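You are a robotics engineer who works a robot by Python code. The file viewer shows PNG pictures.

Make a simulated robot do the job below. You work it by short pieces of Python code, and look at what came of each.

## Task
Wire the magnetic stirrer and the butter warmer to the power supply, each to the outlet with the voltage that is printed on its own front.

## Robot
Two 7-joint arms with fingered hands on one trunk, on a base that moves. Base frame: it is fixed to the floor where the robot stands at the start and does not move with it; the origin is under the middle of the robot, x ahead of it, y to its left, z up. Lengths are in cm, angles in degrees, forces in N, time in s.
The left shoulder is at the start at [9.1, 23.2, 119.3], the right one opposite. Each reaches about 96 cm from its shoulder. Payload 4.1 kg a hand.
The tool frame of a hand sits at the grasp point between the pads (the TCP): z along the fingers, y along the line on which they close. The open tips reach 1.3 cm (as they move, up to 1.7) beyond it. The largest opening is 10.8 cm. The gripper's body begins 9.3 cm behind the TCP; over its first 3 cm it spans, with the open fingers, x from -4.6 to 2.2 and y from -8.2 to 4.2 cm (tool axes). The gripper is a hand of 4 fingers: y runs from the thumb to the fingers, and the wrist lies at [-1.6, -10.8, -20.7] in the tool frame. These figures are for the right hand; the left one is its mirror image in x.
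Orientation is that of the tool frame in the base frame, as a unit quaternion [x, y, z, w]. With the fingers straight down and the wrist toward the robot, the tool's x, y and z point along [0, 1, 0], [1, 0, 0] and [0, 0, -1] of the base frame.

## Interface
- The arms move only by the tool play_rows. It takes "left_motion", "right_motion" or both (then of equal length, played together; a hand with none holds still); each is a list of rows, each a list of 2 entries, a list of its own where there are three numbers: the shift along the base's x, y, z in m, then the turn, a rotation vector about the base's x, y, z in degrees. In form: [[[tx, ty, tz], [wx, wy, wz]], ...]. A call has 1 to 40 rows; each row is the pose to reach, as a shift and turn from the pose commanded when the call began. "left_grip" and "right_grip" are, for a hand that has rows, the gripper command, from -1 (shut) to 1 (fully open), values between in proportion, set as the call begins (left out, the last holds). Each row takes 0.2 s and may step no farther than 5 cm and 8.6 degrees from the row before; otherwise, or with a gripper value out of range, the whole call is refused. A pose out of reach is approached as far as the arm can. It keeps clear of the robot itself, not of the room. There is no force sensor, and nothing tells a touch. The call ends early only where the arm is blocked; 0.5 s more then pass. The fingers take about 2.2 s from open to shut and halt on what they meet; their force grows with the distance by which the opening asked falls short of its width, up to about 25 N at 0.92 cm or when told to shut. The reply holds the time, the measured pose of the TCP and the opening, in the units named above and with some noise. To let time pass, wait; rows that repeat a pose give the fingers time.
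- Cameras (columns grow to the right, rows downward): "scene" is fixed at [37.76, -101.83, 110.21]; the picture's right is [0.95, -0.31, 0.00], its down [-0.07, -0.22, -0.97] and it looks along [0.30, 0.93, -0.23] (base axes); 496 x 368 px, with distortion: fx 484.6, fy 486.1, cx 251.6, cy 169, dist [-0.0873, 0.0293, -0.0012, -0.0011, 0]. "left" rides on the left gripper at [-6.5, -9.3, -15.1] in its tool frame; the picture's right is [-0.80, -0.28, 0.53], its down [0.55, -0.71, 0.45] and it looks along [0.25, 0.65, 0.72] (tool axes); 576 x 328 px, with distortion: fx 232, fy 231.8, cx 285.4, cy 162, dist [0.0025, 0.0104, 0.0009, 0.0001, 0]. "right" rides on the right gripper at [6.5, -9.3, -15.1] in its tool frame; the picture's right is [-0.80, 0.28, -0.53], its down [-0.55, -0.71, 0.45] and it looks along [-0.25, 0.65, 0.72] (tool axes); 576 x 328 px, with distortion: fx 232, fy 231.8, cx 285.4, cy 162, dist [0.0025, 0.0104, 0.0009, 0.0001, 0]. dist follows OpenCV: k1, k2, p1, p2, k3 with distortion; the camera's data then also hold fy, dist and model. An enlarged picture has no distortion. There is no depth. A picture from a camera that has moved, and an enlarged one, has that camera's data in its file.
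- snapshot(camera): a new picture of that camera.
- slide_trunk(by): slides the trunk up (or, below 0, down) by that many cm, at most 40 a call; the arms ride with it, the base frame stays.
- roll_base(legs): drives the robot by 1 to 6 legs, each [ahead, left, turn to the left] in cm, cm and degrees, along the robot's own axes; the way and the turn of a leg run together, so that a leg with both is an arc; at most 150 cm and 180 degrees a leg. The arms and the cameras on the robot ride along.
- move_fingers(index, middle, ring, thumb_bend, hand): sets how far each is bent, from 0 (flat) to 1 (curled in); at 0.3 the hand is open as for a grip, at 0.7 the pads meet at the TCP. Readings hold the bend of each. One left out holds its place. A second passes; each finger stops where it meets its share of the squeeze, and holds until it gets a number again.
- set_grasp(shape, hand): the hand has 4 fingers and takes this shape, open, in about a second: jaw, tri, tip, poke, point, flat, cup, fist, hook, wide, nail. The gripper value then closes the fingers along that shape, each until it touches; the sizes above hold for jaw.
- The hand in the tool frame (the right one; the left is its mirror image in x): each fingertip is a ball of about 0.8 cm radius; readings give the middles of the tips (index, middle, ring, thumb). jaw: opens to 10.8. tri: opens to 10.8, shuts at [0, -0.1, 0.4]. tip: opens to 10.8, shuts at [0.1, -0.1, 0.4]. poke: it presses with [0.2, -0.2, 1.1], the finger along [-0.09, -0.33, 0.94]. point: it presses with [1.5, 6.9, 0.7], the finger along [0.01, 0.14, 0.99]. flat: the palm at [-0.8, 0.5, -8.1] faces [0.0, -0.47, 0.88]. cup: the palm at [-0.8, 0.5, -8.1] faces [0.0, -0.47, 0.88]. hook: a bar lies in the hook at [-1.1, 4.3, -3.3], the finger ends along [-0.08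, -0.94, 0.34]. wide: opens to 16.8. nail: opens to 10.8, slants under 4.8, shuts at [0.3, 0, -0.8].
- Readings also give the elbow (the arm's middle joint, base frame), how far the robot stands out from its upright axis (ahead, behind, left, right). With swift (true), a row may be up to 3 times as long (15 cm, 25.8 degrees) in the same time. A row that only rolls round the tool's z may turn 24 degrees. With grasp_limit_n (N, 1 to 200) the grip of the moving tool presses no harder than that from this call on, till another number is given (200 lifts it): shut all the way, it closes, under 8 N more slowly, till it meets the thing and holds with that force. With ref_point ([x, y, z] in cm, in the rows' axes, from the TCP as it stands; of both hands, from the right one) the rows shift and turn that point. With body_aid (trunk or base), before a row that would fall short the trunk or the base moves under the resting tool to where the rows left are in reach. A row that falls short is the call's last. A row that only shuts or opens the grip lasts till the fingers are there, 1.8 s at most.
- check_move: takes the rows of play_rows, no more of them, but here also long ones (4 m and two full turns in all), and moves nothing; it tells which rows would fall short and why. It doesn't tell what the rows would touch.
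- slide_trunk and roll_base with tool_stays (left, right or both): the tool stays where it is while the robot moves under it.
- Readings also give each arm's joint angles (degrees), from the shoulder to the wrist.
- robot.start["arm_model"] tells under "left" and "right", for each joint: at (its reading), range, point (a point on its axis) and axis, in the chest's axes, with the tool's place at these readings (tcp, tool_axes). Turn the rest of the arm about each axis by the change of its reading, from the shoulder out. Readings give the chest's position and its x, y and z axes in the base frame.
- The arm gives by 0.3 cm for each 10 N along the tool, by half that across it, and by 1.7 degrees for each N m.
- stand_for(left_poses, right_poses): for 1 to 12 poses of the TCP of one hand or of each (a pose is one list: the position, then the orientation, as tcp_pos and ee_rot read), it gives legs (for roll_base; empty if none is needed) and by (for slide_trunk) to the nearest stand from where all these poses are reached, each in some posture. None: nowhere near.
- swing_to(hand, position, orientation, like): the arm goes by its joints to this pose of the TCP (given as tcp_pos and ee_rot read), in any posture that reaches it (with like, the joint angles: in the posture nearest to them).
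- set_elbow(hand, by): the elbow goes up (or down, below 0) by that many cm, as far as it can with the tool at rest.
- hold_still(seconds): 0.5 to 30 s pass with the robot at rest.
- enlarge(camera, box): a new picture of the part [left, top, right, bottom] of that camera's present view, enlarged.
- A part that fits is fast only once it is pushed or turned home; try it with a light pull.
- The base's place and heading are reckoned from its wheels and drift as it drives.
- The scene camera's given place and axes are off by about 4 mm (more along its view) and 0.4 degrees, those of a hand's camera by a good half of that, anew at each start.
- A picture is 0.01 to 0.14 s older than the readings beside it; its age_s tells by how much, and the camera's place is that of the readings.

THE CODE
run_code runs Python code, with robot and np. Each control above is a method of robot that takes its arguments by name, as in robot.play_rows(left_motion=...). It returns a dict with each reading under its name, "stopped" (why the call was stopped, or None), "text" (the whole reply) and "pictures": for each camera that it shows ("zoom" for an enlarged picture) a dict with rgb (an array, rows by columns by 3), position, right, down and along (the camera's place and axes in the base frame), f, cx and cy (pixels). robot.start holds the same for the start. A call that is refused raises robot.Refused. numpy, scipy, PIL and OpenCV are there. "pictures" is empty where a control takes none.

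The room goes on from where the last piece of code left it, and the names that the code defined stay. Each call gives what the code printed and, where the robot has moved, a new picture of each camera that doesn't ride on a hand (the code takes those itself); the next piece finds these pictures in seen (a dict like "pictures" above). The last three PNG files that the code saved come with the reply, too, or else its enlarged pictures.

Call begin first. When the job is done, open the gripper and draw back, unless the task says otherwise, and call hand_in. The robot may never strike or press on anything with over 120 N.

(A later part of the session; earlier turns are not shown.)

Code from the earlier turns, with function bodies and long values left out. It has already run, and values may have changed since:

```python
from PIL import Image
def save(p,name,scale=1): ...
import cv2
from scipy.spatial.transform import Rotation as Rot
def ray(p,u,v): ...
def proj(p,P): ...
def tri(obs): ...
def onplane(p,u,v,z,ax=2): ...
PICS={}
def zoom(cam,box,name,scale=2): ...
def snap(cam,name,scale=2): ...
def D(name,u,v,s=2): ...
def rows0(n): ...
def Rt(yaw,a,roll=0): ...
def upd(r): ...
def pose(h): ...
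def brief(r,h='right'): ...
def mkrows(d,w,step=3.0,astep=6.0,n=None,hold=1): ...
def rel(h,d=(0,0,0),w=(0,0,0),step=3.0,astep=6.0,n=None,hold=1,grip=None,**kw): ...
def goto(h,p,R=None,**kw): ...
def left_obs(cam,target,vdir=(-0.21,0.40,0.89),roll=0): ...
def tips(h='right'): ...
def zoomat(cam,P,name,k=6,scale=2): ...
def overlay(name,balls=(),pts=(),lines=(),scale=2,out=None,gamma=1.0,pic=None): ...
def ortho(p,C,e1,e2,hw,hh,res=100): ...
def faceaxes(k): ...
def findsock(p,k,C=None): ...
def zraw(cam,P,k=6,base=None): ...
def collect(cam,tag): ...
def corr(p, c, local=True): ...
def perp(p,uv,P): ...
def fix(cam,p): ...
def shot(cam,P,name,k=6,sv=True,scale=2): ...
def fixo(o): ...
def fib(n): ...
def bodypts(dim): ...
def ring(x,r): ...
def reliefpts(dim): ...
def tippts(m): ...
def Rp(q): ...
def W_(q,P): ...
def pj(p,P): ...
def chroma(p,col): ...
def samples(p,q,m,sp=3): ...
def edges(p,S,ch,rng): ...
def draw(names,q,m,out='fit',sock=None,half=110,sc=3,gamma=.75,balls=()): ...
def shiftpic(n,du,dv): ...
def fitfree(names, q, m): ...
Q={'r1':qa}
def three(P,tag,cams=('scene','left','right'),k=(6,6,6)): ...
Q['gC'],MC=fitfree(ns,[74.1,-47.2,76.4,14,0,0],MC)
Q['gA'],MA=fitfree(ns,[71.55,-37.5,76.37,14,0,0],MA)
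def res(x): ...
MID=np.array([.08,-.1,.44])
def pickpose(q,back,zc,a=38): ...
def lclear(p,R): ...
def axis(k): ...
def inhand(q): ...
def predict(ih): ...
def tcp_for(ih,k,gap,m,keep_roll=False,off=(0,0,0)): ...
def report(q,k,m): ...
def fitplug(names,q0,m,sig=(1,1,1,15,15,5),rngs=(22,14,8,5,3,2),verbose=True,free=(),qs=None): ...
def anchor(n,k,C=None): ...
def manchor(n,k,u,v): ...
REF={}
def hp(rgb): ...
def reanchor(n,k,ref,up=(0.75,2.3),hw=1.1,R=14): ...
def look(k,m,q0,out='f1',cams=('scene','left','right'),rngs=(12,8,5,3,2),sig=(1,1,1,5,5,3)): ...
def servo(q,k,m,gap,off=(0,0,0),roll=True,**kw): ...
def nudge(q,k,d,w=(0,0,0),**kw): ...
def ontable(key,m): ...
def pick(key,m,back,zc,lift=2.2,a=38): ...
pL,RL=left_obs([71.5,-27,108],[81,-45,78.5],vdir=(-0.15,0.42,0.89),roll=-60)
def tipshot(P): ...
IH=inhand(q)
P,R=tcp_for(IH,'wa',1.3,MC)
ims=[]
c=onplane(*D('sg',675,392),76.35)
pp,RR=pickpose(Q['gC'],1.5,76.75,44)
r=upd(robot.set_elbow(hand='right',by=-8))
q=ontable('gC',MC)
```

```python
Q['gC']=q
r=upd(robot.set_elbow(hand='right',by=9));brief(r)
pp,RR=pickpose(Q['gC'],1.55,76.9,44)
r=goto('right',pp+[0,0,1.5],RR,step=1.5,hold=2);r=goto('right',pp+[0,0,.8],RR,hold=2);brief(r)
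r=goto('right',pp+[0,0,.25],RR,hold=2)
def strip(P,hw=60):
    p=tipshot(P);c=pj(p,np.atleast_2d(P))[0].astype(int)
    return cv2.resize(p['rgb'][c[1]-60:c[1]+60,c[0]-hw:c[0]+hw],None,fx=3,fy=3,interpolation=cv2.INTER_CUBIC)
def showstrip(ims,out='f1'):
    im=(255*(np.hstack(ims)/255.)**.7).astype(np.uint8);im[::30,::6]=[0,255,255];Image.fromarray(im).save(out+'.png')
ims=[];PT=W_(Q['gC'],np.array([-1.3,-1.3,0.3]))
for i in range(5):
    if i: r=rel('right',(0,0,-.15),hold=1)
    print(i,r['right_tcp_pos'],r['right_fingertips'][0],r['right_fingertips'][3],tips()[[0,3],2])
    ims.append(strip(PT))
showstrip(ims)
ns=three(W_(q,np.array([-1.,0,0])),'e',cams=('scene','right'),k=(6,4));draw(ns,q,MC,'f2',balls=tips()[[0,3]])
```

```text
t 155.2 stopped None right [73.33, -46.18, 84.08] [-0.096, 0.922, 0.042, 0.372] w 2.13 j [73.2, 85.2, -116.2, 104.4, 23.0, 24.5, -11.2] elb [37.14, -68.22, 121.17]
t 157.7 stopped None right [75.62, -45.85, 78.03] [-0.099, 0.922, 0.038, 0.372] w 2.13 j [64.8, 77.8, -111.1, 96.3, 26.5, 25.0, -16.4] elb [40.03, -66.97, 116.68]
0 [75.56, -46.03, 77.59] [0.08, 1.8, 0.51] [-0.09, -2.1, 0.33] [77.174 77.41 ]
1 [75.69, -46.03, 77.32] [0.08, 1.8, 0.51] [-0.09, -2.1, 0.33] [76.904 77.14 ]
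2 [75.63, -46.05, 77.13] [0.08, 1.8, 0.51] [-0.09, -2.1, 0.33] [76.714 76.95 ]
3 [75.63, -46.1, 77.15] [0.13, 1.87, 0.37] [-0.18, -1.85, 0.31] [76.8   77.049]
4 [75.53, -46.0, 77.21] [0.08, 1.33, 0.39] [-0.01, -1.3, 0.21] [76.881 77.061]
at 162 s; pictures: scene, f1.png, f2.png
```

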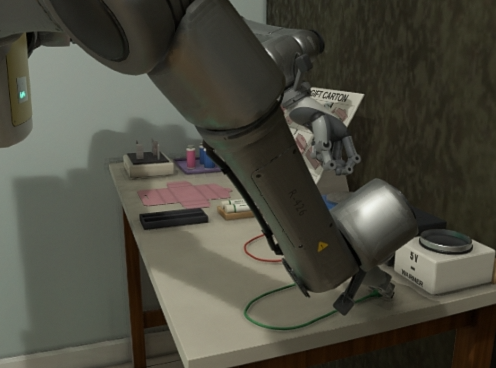

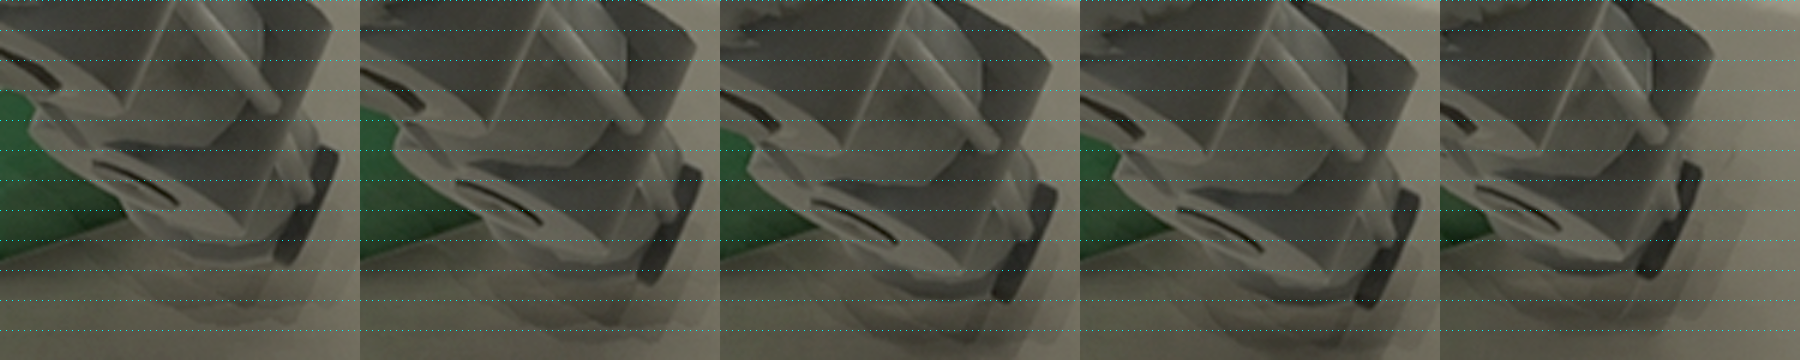

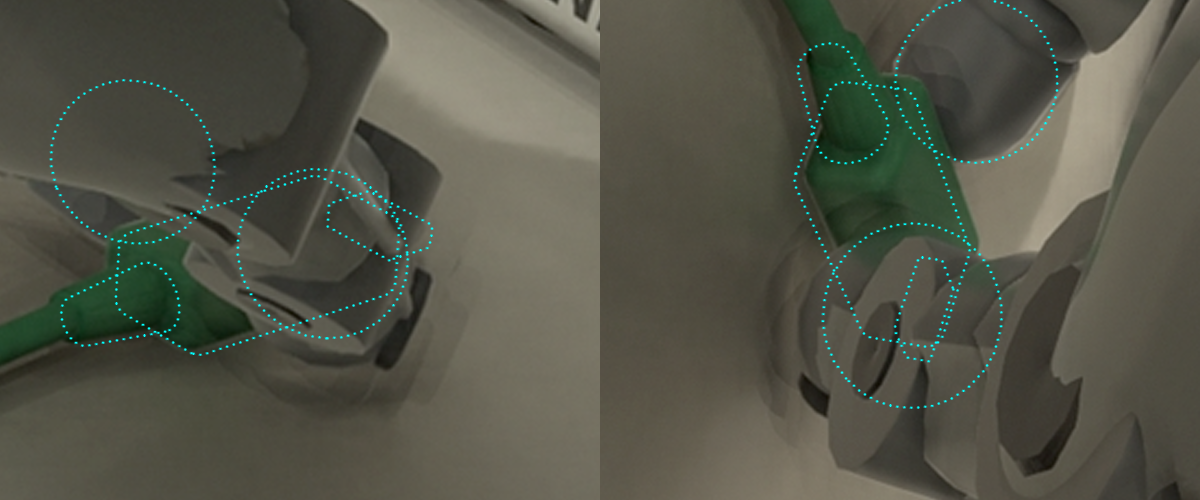

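```python
r=rel('right',(0,0,.9),step=.3,hold=3,grip=-0.5);print(r['right_fingertips'])
q=ontable('gC',MC);Q['gC']=q
def pickpose(q,back,zc,a=38,roll=0):
    R=Rt(q[3],a,roll); c=W_(np.r_[q[:4],0,0],np.array([-back,0,0.]));c[2]=zc
    return c-R.apply(MID),R
pp,RR=pickpose(Q['gC'],1.55,76.9,44,5)
r=goto('right',pp+[0,0,.6],RR,astep=2,hold=2);brief(r)
r=goto('right',pp+[0,0,.2],RR,hold=2)
ims=[];PT=W_(Q['gC'],np.array([-1.3,-1.5,0.3]))
for i in range(5):
    if i: r=rel('right',(0,0,-.13),hold=1)
    print(i,r['right_tcp_pos'],r['right_fingertips'][0],r['right_fingertips'][3],tips()[[0,3],2])
    ims.append(strip(PT))
showstrip(ims)
ns=three(W_(q,np.array([-1.,0,0])),'e',cams=('scene','right'),k=(6,4));draw(ns,q,MC,'f2',balls=tips()[[0,3]])
```

```text
[[0.1, 2.12, 0.36], [-0.9, -0.38, -5.25], [-2.76, -0.82, -6.06], [-0.19, -2.16, 0.35]]
fit [ 77.424 -45.619  76.354  13.01   -0.006  -0.002] n [57, 90] med 0.16 [0.345 7.557]
t 165.6 stopped None right [75.63, -46.08, 77.87] [-0.086, 0.922, 0.081, 0.368] w 2.8 j [63.7, 76.8, -111.2, 92.5, 27.3, 32.3, -14.7] elb [40.21, -66.72, 115.72]
0 [75.8, -45.85, 77.52] [0.1, 2.12, 0.36] [-0.19, -2.16, 0.35] [77.373 77.216]
1 [75.73, -45.91, 77.56] [0.1, 2.12, 0.36] [-0.19, -2.16, 0.35] [77.413 77.256]
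2 [75.63, -45.84, 77.36] [0.1, 2.12, 0.36] [-0.19, -2.16, 0.35] [77.213 77.056]
3 [75.65, -45.89, 77.32] [0.1, 2.12, 0.36] [-0.19, -2.16, 0.35] [77.168 77.023]
4 [75.62, -45.93, 77.35] [0.1, 2.12, 0.36] [-0.19, -2.16, 0.35] [77.193 77.059]
at 170 s; pictures: scene, f1.png, f2.png
```

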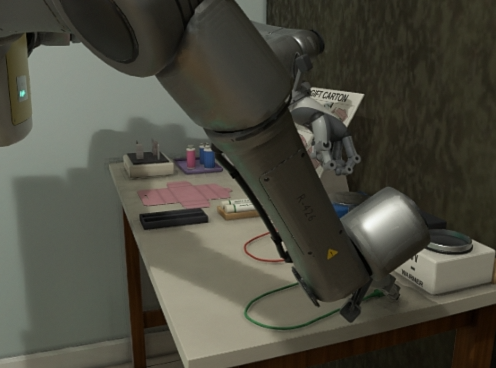

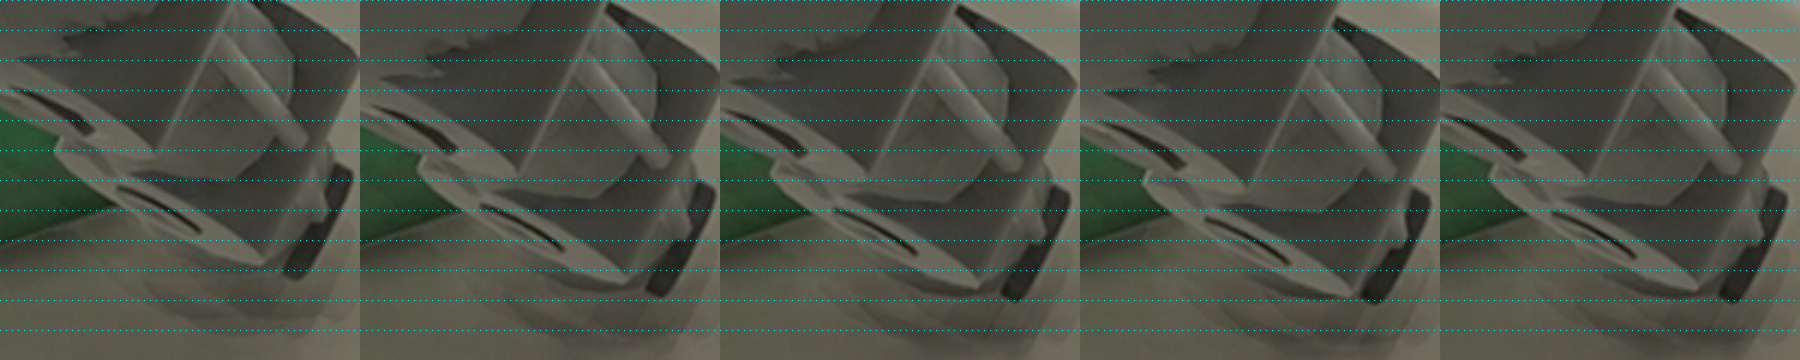

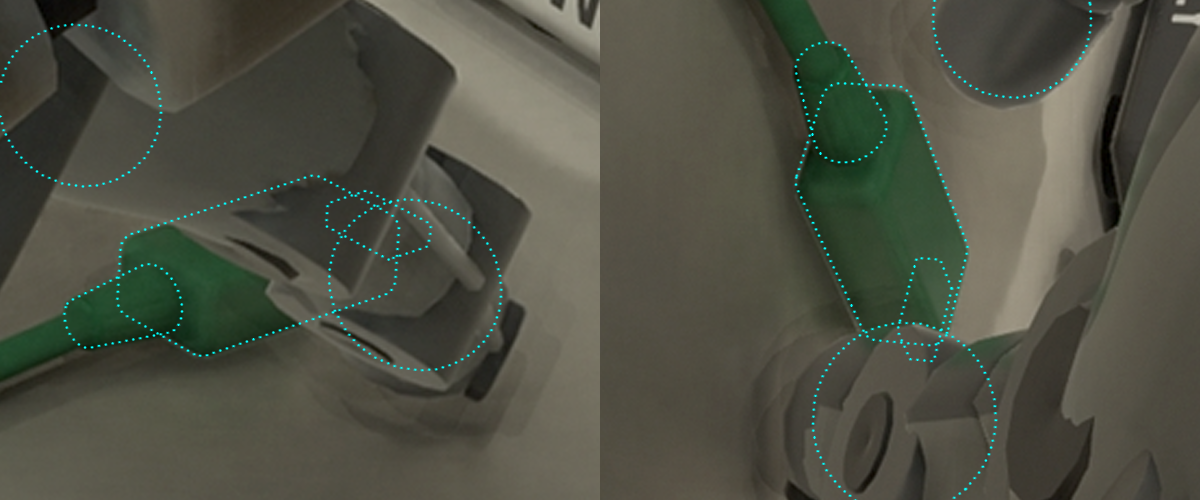

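```python
r=rel('right',(0,0,.8),step=.3,hold=1)
pp,RR=pickpose(Q['gC'],1.55,76.9,38,-1)
r=goto('right',pp+[0,0,.7],RR,astep=2,hold=2);r=goto('right',pp+[0,0,.3],RR,hold=2)
r=goto('right',pp+[0,0,-.12],RR,step=.2,hold=2);print(r['right_fingertips'],tips()[[0,3]])
r=rel('right',n=1,hold=6,grip=-1,grasp_limit_n=8);print(r['right_fingertips'],tips()[[0,3]])
r=rel('right',(0,0,-.2),hold=2);print(r['right_fingertips'],tips()[[0,3]])
r=rel('right',(0,0,.9),step=.3,hold=2);print(r['right_fingertips'],tips()[[0,3]])
q=Q['gC']+[0,0,.5,0,0,0]
rims=[]
def rview():
    z=robot.enlarge(camera='right',box=[230,180,326,235])['pictures']['zoom'];return z['rgb']
for i in range(3):
    if i: r=upd(robot.hold_still(seconds=4))
    ns=three(W_(q,np.array([-1.,0,0])),'e',cams=('scene','right'),k=(6,4))
    q,_=fitplug(ns,q,MC,sig=(1,.2,1,5,10,5),free=['re'],rngs=(14,8,5,3,2));rims.append(rview())
draw(ns,q,MC,'f2')
im=(255*(np.hstack(rims)/255.)**.7).astype(np.uint8);im[::24,::6]=[0,255,255];im[::6,::24]=[0,255,255];Image.fromarray(im).save('f1.png')
```

```text
[[0.1, 2.12, 0.36], [-0.87, -0.41, -5.08], [-2.76, -0.82, -6.06], [-0.19, -2.16, 0.35]] [[ 75.404 -43.9    76.839]
 [ 76.585 -48.014  77.12 ]]
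[[0.02, 1.37, 0.4], [-0.87, -0.36, -6.31], [-2.68, -0.64, -7.1], [0.07, -1.08, 0.28]] [[ 75.648 -44.61   76.904]
 [ 76.091 -47.021  77.021]]
[[0.09, 1.31, 0.39], [-0.87, -0.36, -6.31], [-2.68, -0.64, -7.1], [0.07, -1.08, 0.28]] [[ 75.605 -44.653  76.84 ]
 [ 76.089 -46.991  76.99 ]]
[[0.09, 1.31, 0.39], [-0.87, -0.36, -6.31], [-2.68, -0.64, -7.1], [0.07, -1.08, 0.28]] [[ 75.835 -44.643  77.56 ]
 [ 76.319 -46.981  77.71 ]]
fit [ 77.298 -45.633  77.038  12.925  -0.653  -0.85 ] n [48, 67] med 0.22 [-3.889 -1.387]
fit [ 77.313 -45.668  77.058  11.47   -0.932  -0.34 ] n [49, 67] med 0.22 [-4.714 -1.301]
fit [ 77.307 -45.677  77.062  11.363  -0.982  -0.265] n [49, 67] med 0.19 [-4.612 -1.229]
at 189 s; pictures: scene, f2.png, f1.png
```

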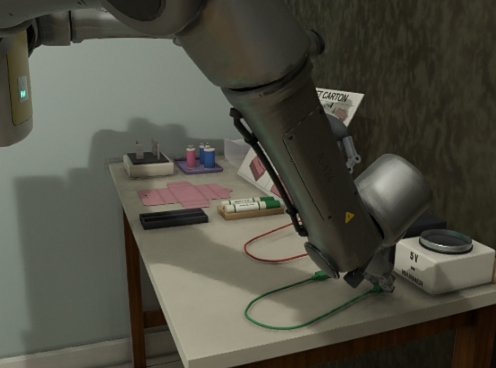

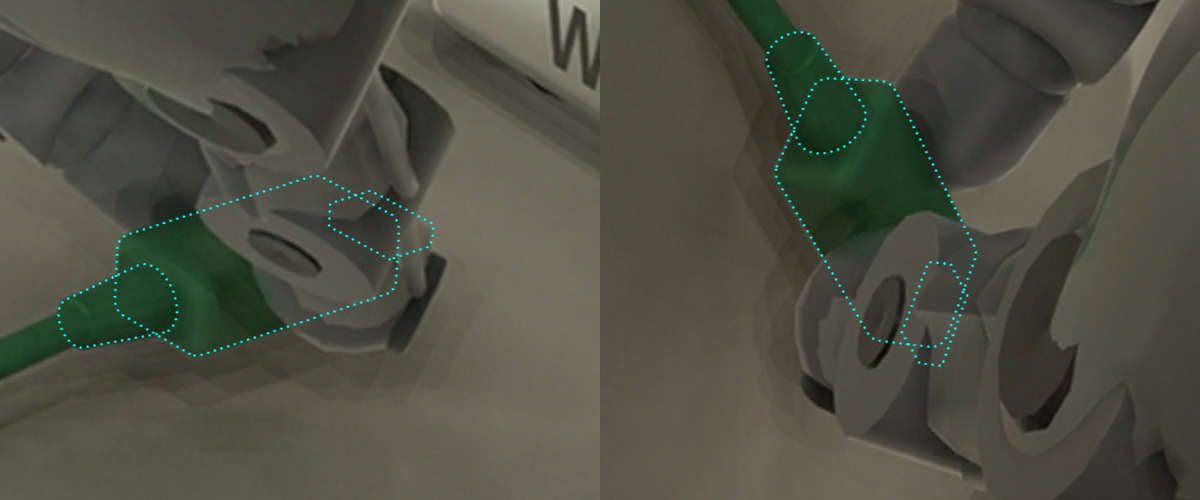

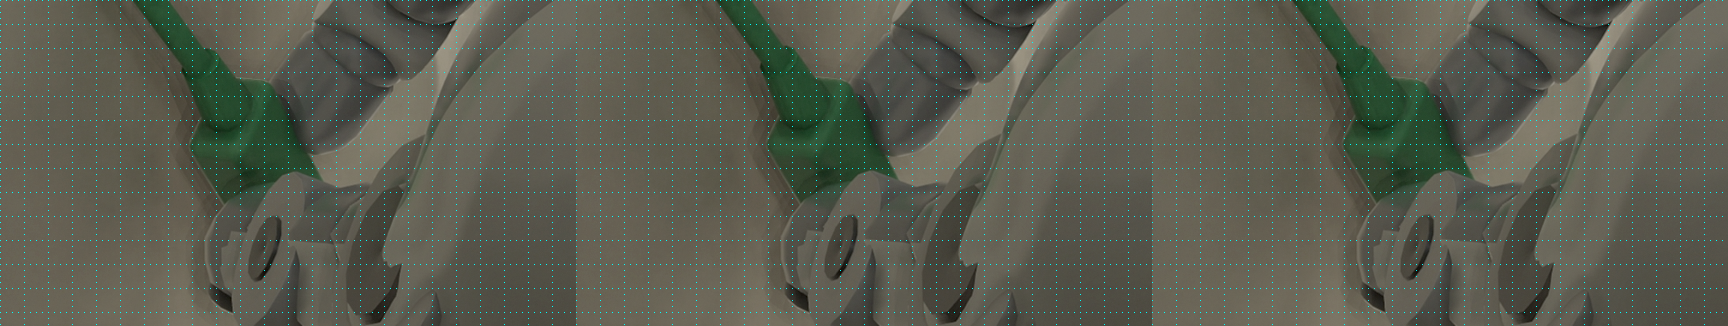

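```python
IH=inhand(q);P,R=tcp_for(IH,'wa',1.0,MC)
r=rel('right',(0,0,1.6),step=.6,hold=0)
r=goto('right',P,R,step=.6,astep=2,hold=3);brief(r)
q=look('wa',MC,predict(IH),rngs=(20,12,8,5,3,2))
```

```text
t 192.8 stopped None right [79.08, -44.97, 79.63] [-0.04, 0.947, 0.007, 0.319] w 1.05 j [73.4, 74.3, -116.5, 94.1, 24.9, 19.6, -0.6] elb [42.89, -65.3, 118.82]
  re-anchor se [-0.188  0.161] 0.98;  re-anchor le [-9.171 -6.192] 0.98;
fit [ 80.661 -44.77   78.626   2.857  -0.034   1.159] n [47, 35, 72] med 0.28 [1.757 0.738]
tip rel socket (in,left,up) [-0.653  0.092 -0.085] yaw,pitch,roll err [ 0.36 -0.03  1.16]
at 193 s; pictures: scene, f1.png
```

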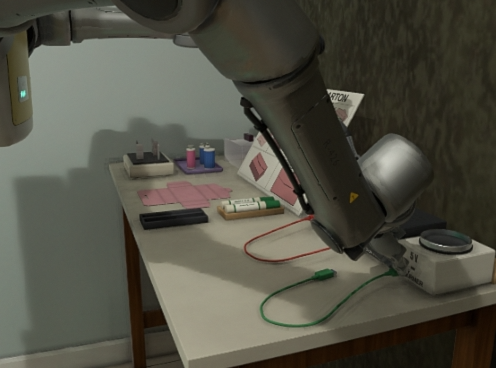

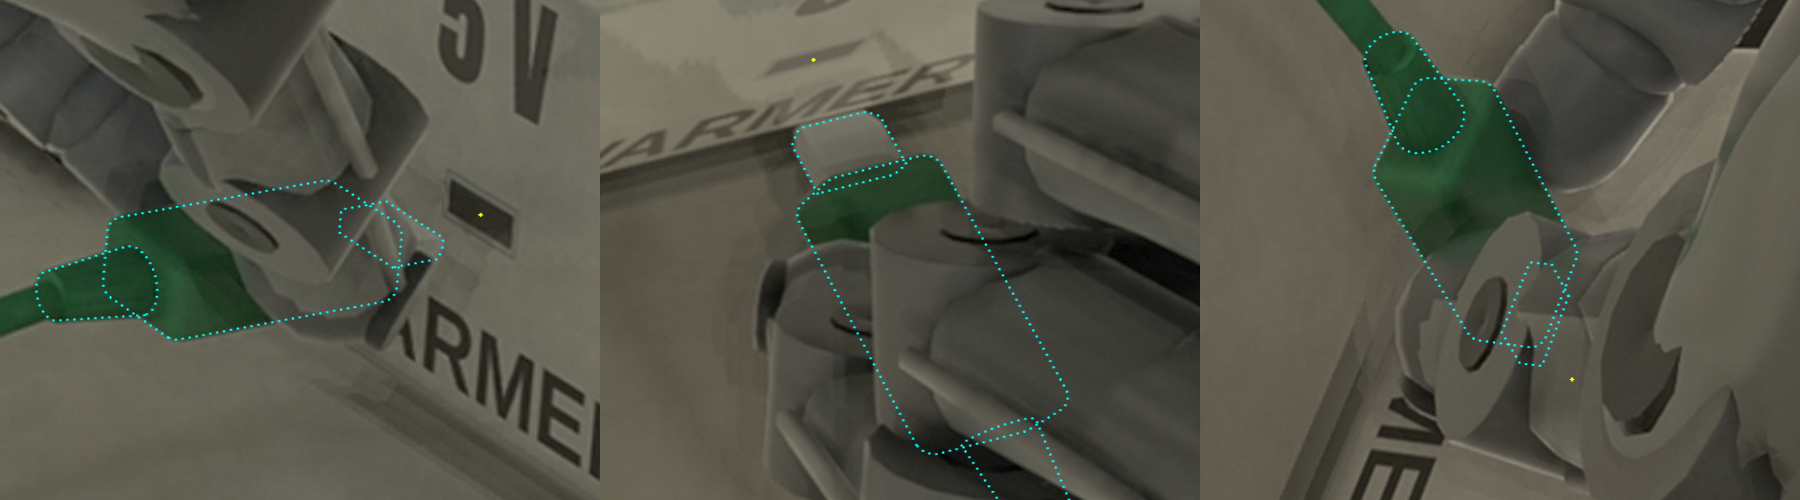

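```python
q0=nudge(q,'wa',[.48,-.09,.09]);q=look('wa',MC,q0)
```

```text
t 194.7 stopped None right [79.47, -44.95, 79.69] [-0.04, 0.947, 0.007, 0.319] w 1.05 j [73.8, 73.9, -117.0, 93.3, 24.9, 20.1, -0.1] elb [43.56, -65.03, 118.77]
  re-anchor se [-0.18   0.198] 0.89;  re-anchor le [-9.084 -6.178] 0.84;
fit [ 81.059 -44.789  78.739   2.985  -0.065   1.78 ] n [47, 34, 71] med 0.27 [2.873 3.144]
tip rel socket (in,left,up) [-0.257  0.058  0.028] yaw,pitch,roll err [ 0.49 -0.07  1.78]
at 195 s; pictures: scene, f1.png
```

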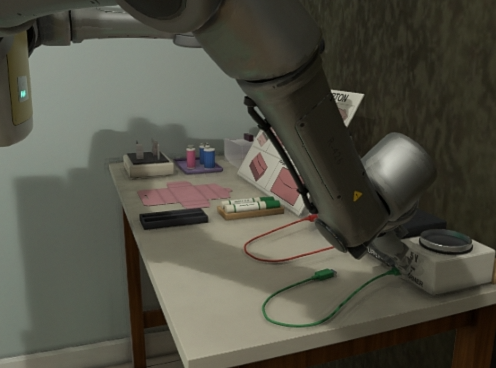

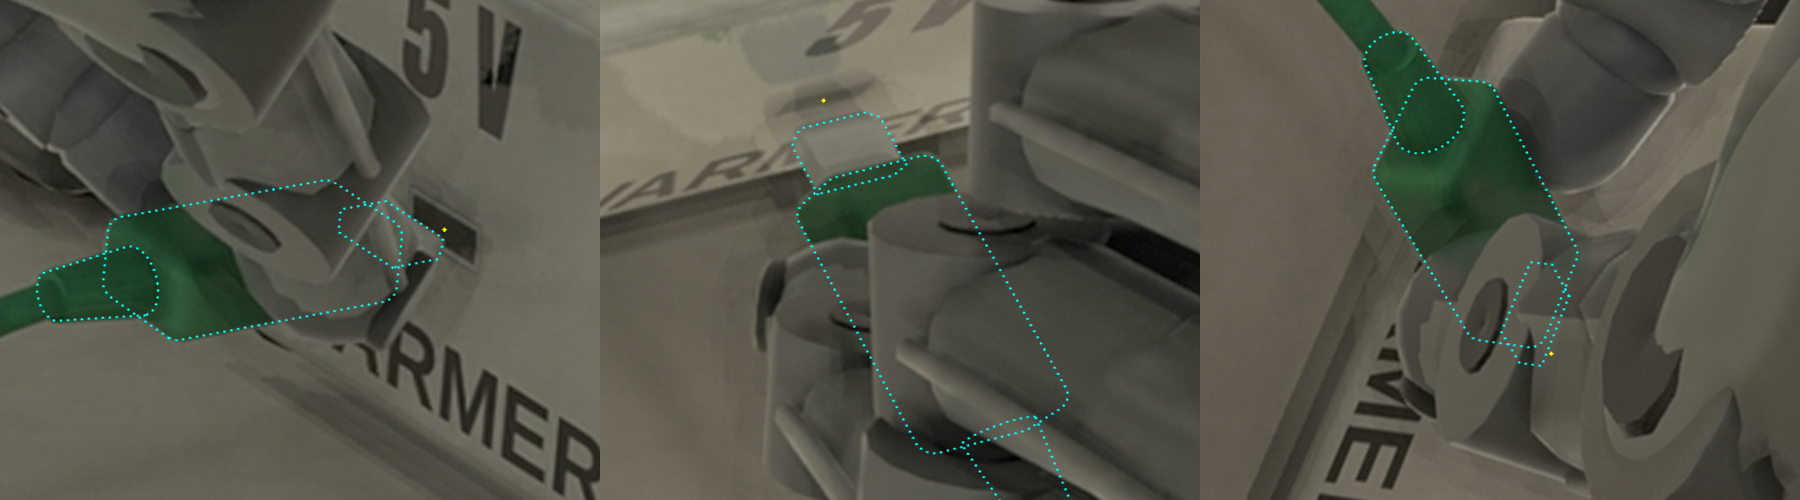

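```python
q0=nudge(q,'wa',[.2,-.055,-.015]);q=look('wa',MC,q0)
```

```text
t 196.2 stopped None right [79.71, -45.13, 79.75] [-0.04, 0.947, 0.007, 0.319] w 0.96 j [74.0, 73.6, -117.2, 92.7, 24.8, 20.6, 0.1] elb [43.46, -64.83, 118.45]
  re-anchor se [-0.292  0.224] 0.9;  re-anchor le [-8.865 -6.04 ] 0.35;
fit [ 81.299 -44.969  78.799   2.985  -0.065   1.78 ] n [0, 0, 0] med 0.0 [0. 0.]
tip rel socket (in,left,up) [-0.025 -0.132  0.088] yaw,pitch,roll err [ 0.49 -0.07  1.78]
at 196 s; pictures: scene, f1.png
```

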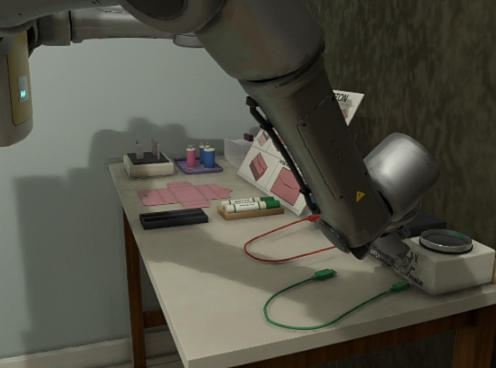

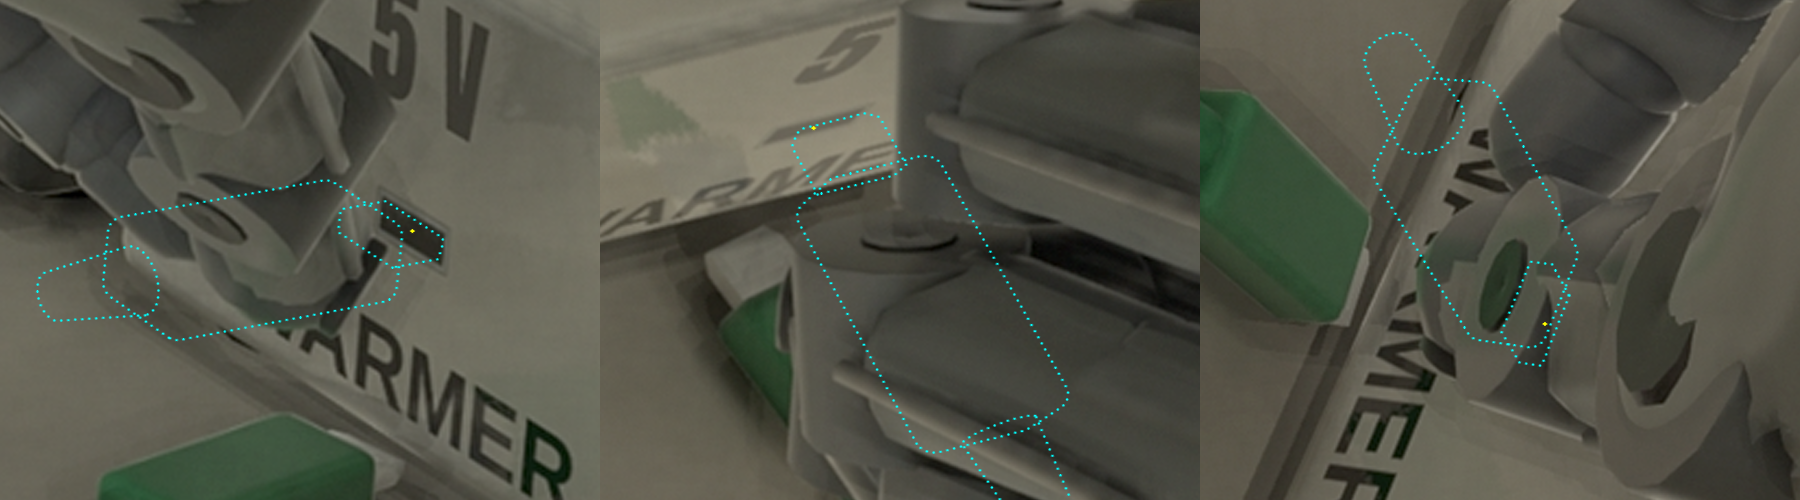

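```python
r=rel('right',(-1.5,0,1.5),step=1,grip=-0.55);r=rel('right',(-3,0,3),step=1.5,hold=3);brief(r)
shot('left',[79,-45,76.4],'lg',3,sv=False);reanchor('lg','wa',REF['wa']['l']);save(PICS['lg'],'lg.png',2)
shot('right',[79,-46,76.4],'rg',3)
```

```text
t 198.8 stopped None right [75.29, -45.1, 84.13] [-0.04, 0.947, 0.007, 0.319] w 2.56 j [80.7, 82.2, -121.6, 105.0, 23.3, 17.0, 0.6] elb [39.42, -66.87, 122.7]
  re-anchor lg [-4.702 -2.892] 0.8;
at 199 s; pictures: scene, lg.png, rg.png
```

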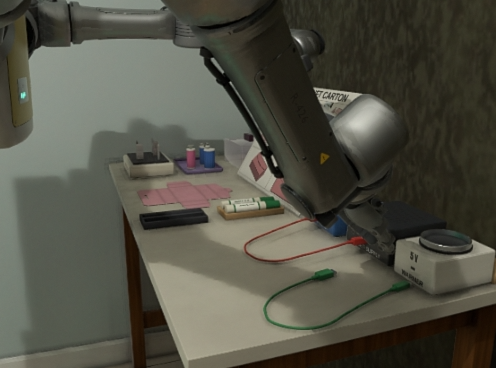

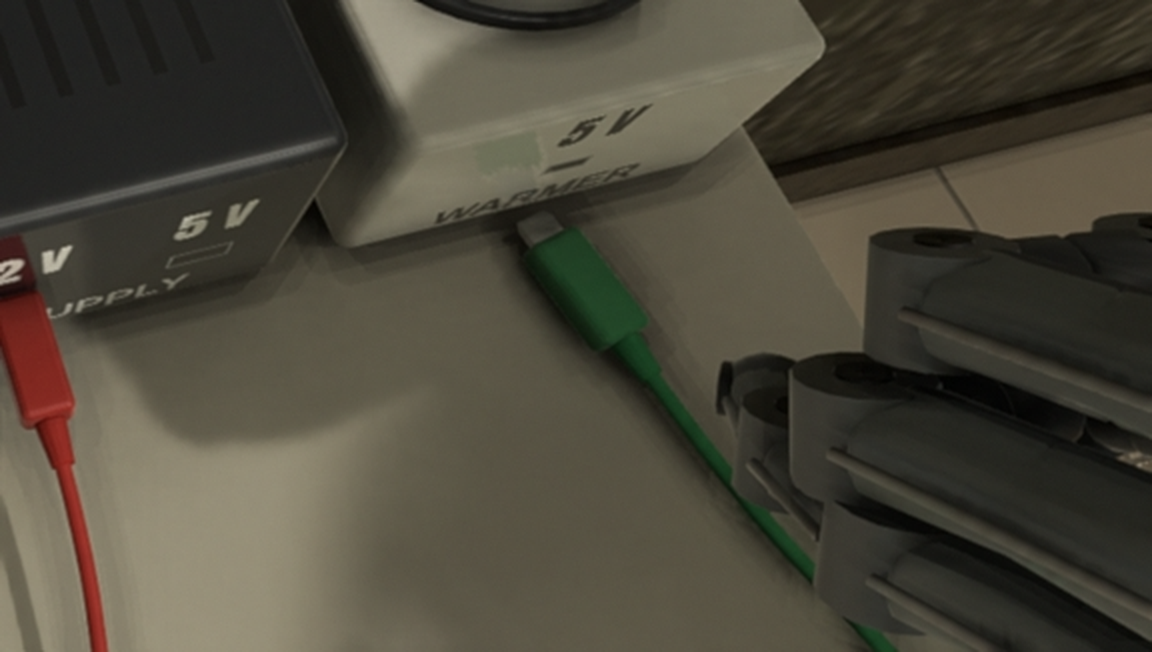

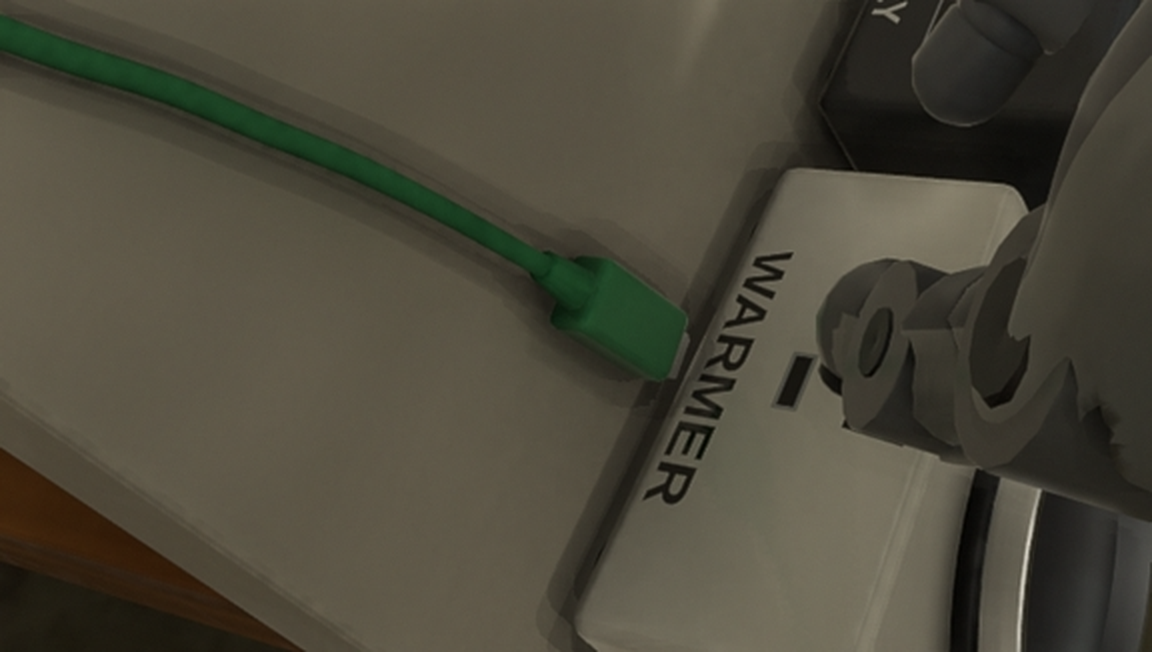

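```python
print('edge left',[onplane(*D('lg',*uv),75.92) for uv in [(745,130),(790,200),(860,315)]])
print('edge right',[onplane(*D('rg',*uv),75.92) for uv in [(0,392),(200,530),(370,650)]])
print('edge scene',[onplane(*D('sg',*uv),75.92) for uv in [(20,733),(500,631),(990,527)]])
c=onplane(*D('lg',548,248),76.4);print(c);Q['gC'][:2]=c[:2];Q['gC'][3]=15
Q['gC'],_=fitplug(['lg'],Q['gC'],MC,sig=(1,1,.01,15,.1,.1))
Q['gC']=ontable('gC',MC)
def tablepinch(key,back=1.55,press=-.1):
    pp,RR=pickpose(Q[key],back,76.9,38,-1)
    r=goto('right',pp+[0,0,1.6],RR,step=1.5,astep=4,hold=2);r=goto('right',pp+[0,0,.8],RR,hold=2);r=goto('right',pp+[0,0,.35],RR,hold=2)
    r=goto('right',pp+[0,0,press],RR,step=.2,hold=1);print(r['right_fingertips'],tips()[[0,3]])
    r=rel('right',n=1,hold=5,grip=-1,grasp_limit_n=7);print(r['right_fingertips'],tips()[[0,3]])
tablepinch('gC')
r=rel('right',(0,0,.3),hold=0)
r=rel('right',(-5,0,0),(0,0,10-Q['gC'][3]),step=.8,hold=1)
r=rel('right',(0,0,-.15),hold=1)
r=rel('right',n=1,hold=3,grip=-.5);r=rel('right',(-1,0,4),step=1);brief(r)
Q['gC'][0]-=5;Q['gC'][3]=10
Q['gC']=ontable('gC',MC)
```

```text
edge left [array([ 82.971, -51.173,  75.92 ]), array([ 80.983, -51.321,  75.92 ]), array([ 77.938, -51.462,  75.92 ])]
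edge right [array([ 71.831, -51.694,  75.92 ]), array([ 75.298, -51.504,  75.92 ]), array([ 79.124, -51.32 ,  75.92 ])]
edge scene [array([ 61.106, -52.385,  75.92 ]), array([ 70.239, -52.018,  75.92 ]), array([ 80.55 , -51.607,  75.92 ])]
[ 80.88  -44.954  76.4  ]
fit [ 81.069 -45.065  76.354  13.755  -0.006  -0.002] n [69] med 0.1 []
fit [ 81.042 -44.991  76.354  13.894   0.009  -0.002] n [83, 89] med 0.18 [ 5.47  -0.048]
[[0.03, 1.97, 0.43], [-0.85, -0.44, -5.14], [-2.71, -0.8, -5.99], [-0.09, -2.07, 0.3]] [[ 79.113 -43.575  76.987]
 [ 80.077 -47.495  77.238]]
[[0.08, 1.19, 0.53], [-0.89, -0.24, -5.81], [-2.72, -0.66, -6.56], [-0.01, -1.52, 0.3]] [[ 79.309 -44.32   76.922]
 [ 79.876 -46.966  77.208]]
t 211.5 stopped None right [73.44, -45.48, 81.65] [-0.082, 0.942, 0.019, 0.325] w 2.75 j [74.1, 81.3, -119.0, 102.8, 21.7, 20.7, -5.2] elb [39.25, -67.32, 121.34]
fit [ 76.365 -45.497  76.355  26.232  -0.008  -0.001] n [80, 93] med 0.17 [1.198 1.375]
at 211 s; pictures: scene, f1.png
```

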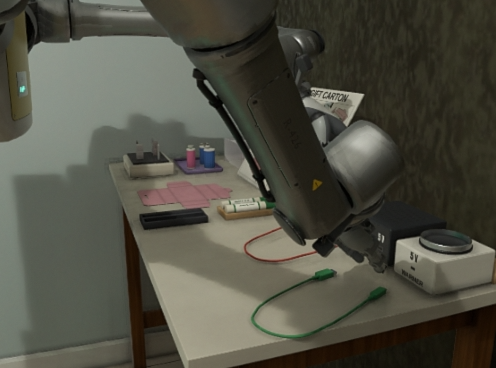

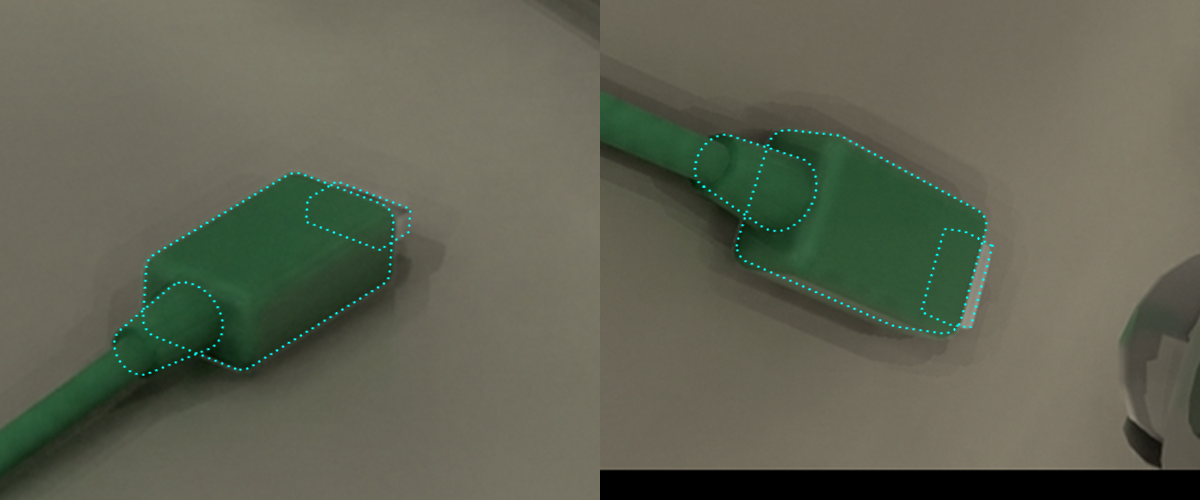

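```python
pp,RR=pickpose(Q['gA'],1.55,76.9,38,-1)
r=goto('right',pp+[0,0,5],RR,hold=2,grip=-.45);r=upd(robot.hold_still(seconds=.5));brief(r)
print(Q['gA']);Q['gA']=ontable('gA',MA)
s=fix('scene',robot.snapshot(camera='scene')['pictures']['scene'])
print([onplane(s,*uv,76.1) for uv in [(285,337),(252,320),(330,325)]])
snap('right','rf',1.5)
```

```text
t 213.2 stopped None right [69.61, -37.7, 82.25] [-0.116, 0.939, 0.029, 0.323] w 2.89 j [72.3, 80.8, -114.5, 114.5, 19.5, 10.2, -5.7] elb [39.55, -67.43, 120.8]
[ 71.594 -37.576  76.451  13.49   -0.465  -0.194]
fit [ 71.577 -37.593  76.456  14.699  -0.017   0.007] n [94, 156] med 0.24 [ 2.744 -0.366]
[array([ 57.855, -52.297,  76.1  ]), array([ 55.164, -47.099,  76.1  ]), array([ 64.513, -51.521,  76.1  ])]
at 213 s; pictures: scene, f1.png, rf.png
```

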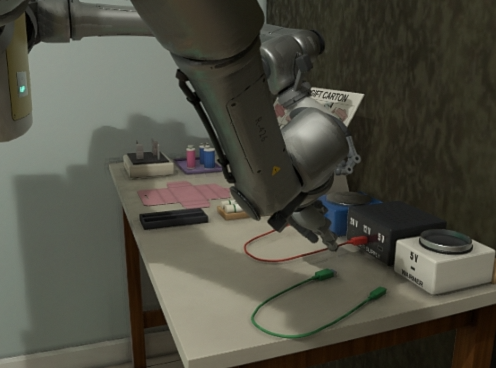

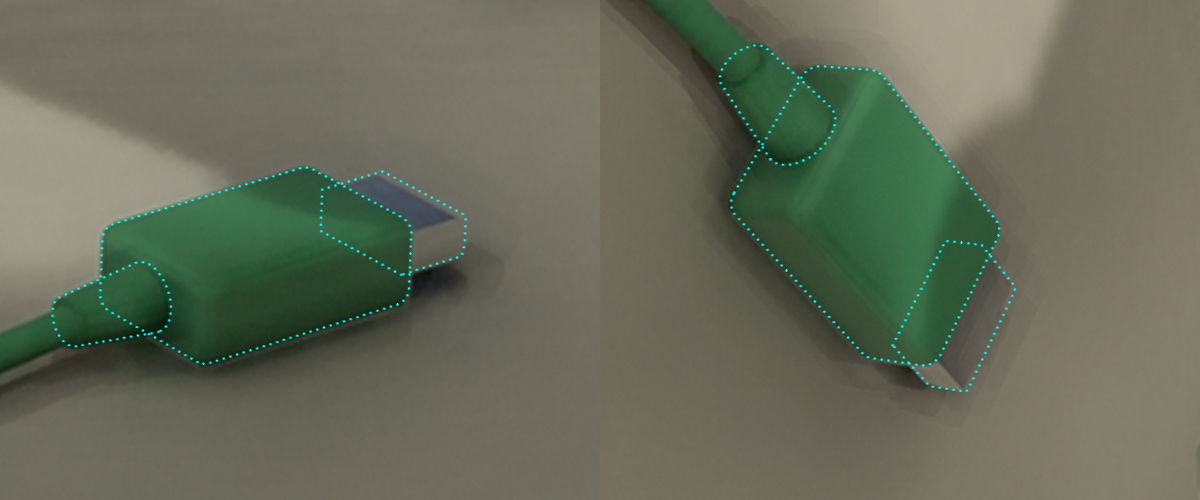

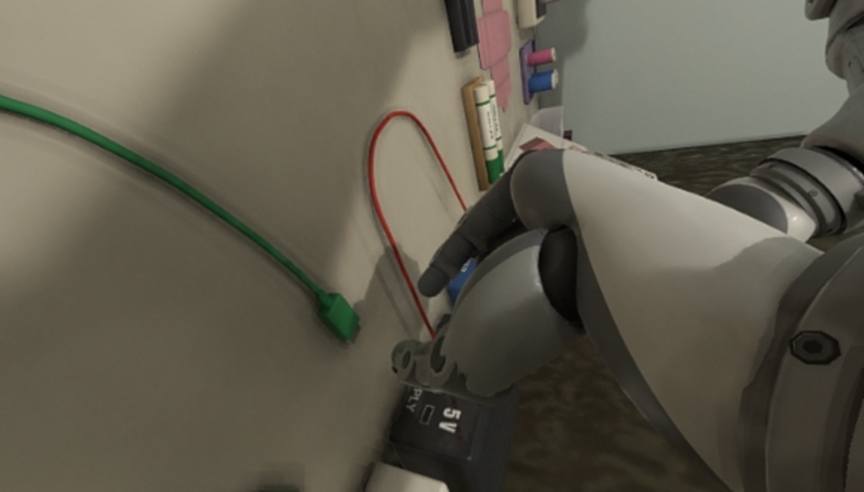

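```python
tablepinch('gA',back=1.55,press=-.15)
r=rel('right',(0,0,1.5),step=.5,hold=1);print(r['right_fingertips'])
cC=W_(Q['gC'],np.array([-1.38,0,0]));cA=W_(Q['gA'],np.array([-1.55,0,0]));d=cC-cA;d[2]=0;print(d)
r=rel('right',d,step=1.2,hold=1);brief(r)
q0=Q['gA'].copy();q0[:3]+=d+[0,0,1.25]
ns=three(W_(q0,np.array([-1.,0,0])),'e',k=(6,6,4));reanchor('le','wa',REF['wa']['l'])
q,_=fitplug(['se','re'],q0,MA,sig=(.5,.2,.5,5,5,3),free=['re'],rngs=(10,6,4,2));draw(ns,q,MA,'f1');draw(ns,Q['gC'],MC,'f2')
print(W_(q,np.array([-1.55,0,0])),cC)
```

```text
[[0.01, 2.18, 0.38], [-0.85, -0.43, -5.16], [-2.68, -0.83, -5.97], [-0.06, -2.31, 0.25]] [[ 69.475 -35.819  76.888]
 [ 70.593 -40.165  77.108]]
[[0.12, 1.38, 0.52], [-0.9, -0.3, -6.25], [-2.72, -0.6, -7.02], [0.05, -1.34, 0.35]] [[ 69.77  -36.616  76.874]
 [ 70.413 -39.256  77.096]]
[[0.07, 1.45, 0.51], [-0.92, -0.32, -5.85], [-2.67, -0.6, -6.65], [0.0, -1.44, 0.3]]
[ 5.05 -8.12  0.  ]
t 222.5 stopped None right [74.86, -46.3, 78.69] [-0.124, 0.937, 0.033, 0.324] w 1.36 j [72.8, 76.4, -120.9, 93.1, 19.5, 29.5, -5.8] elb [41.59, -66.03, 119.52]
code26:10: RuntimeWarning: Mean of empty slice.
  g=np.pad(hp(p['rgb']),R+1);t=w[ys,xs];t=t-t.mean();t/=np.linalg.norm(t);c=np.zeros((2*R+1,2*R+1))
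numpy/_core/_methods.py:144: RuntimeWarning: invalid value encountered in divide
  ret = ret.dtype.type(ret / rcount)
code26:13: RuntimeWarning: Mean of empty slice.
  v=g[ys+i+1,xs+j+1];v=v-v.mean();c[i,j]=v@t/(np.linalg.norm(v)+1e-9)
code26:15: RuntimeWarning: invalid value encountered in scalar divide
  di=(c[i-1,j]-c[i+1,j])/(2*(c[i-1,j]-2*c[i,j]+c[i+1,j]));dj=(c[i,j-1]-c[i,j+1])/(2*(c[i,j-1]-2*c[i,j]+c[i,j+1]))
  re-anchor le [nan nan] 0.0;fit [ 76.531 -45.743  77.749  16.428  -1.112   0.133] n [40, 58] med 0.12 [-3.718 -1.176]
Traceback (most recent call last):
  File "code57", line 8, in <module>
    q,_=fitplug(['se','re'],q0,MA,sig=(.5,.2,.5,5,5,3),free=['re'],rngs=(10,6,4,2));draw(ns,q,MA,'f1');draw(ns,Q['gC'],MC,'f2')
                                                                                    ~~~~^^^^^^^^^^^^^^
  File "code15", line 86, in draw
    uv=pj(p,W_(q,P));h=uv[ConvexHull(uv).vertices];h=np.vstack([h,h[:1]]);cs=np.r_[0,np.cumsum(np.linalg.norm(np.diff(h,axis=0),axis=1))]
                          ~~~~~~~~~~^^^^
ValueError: Points cannot contain NaN
at 223 s; pictures: scene, 583_zoom.png, 585_zoom.png, 587_zoom.png
```

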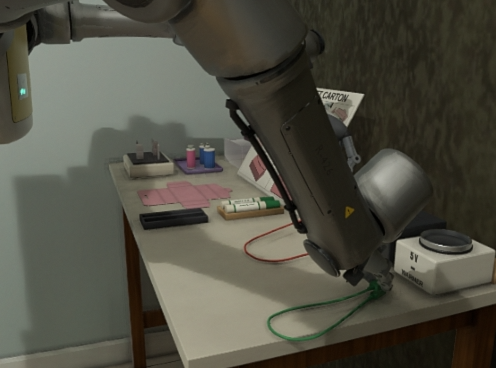

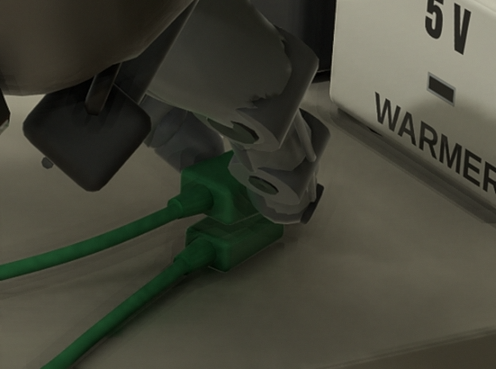

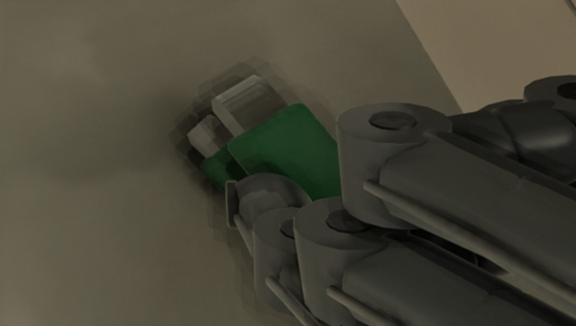

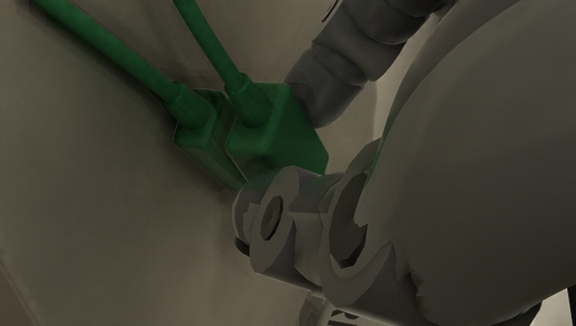

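```python
rims=[rview()]
r=rel('right',(0,0,-.55),step=.3,hold=1);print(r['right_fingertips'],tips()[[0,3]]);rims.append(rview())
r=rel('right',(0,0,-.55),step=.12,hold=2,grip=-1,grasp_limit_n=2);print(r['right_fingertips'],tips()[[0,3]]);rims.append(rview())
def showr(rims):
    im=(255*(np.hstack(rims)/255.)**.7).astype(np.uint8);im[::24,::6]=[0,255,255];Image.fromarray(im).save('f2.png')
showr(rims)
q0=q.copy();q0[2]=77.26
ns=three(W_(q0,np.array([-1.,0,0])),'e',cams=('scene','right'),k=(6,4))
q,_=fitplug(ns,q0,MA,sig=(.5,.2,.5,5,5,3),free=['re'],rngs=(8,6,4,2));draw(ns,q,MA,'f1',balls=tips()[[0,3]])
```

```text
[[0.09, 1.5, 0.47], [-0.92, -0.32, -5.85], [-2.68, -0.6, -6.55], [-0.02, -1.52, 0.29]] [[ 74.783 -44.792  77.717]
 [ 75.525 -47.714  77.982]]
[[0.08, 1.26, 0.48], [-0.86, -0.37, -5.58], [-2.73, -0.59, -6.52], [0.0, -1.4, 0.35]] [[ 74.667 -44.9    77.169]
 [ 75.325 -47.474  77.37 ]]
fit [ 76.528 -45.765  77.282  13.408  -0.78    0.565] n [28, 46] med 0.1 [-0.992  0.099]
at 225 s; pictures: scene, f2.png, f1.png
```

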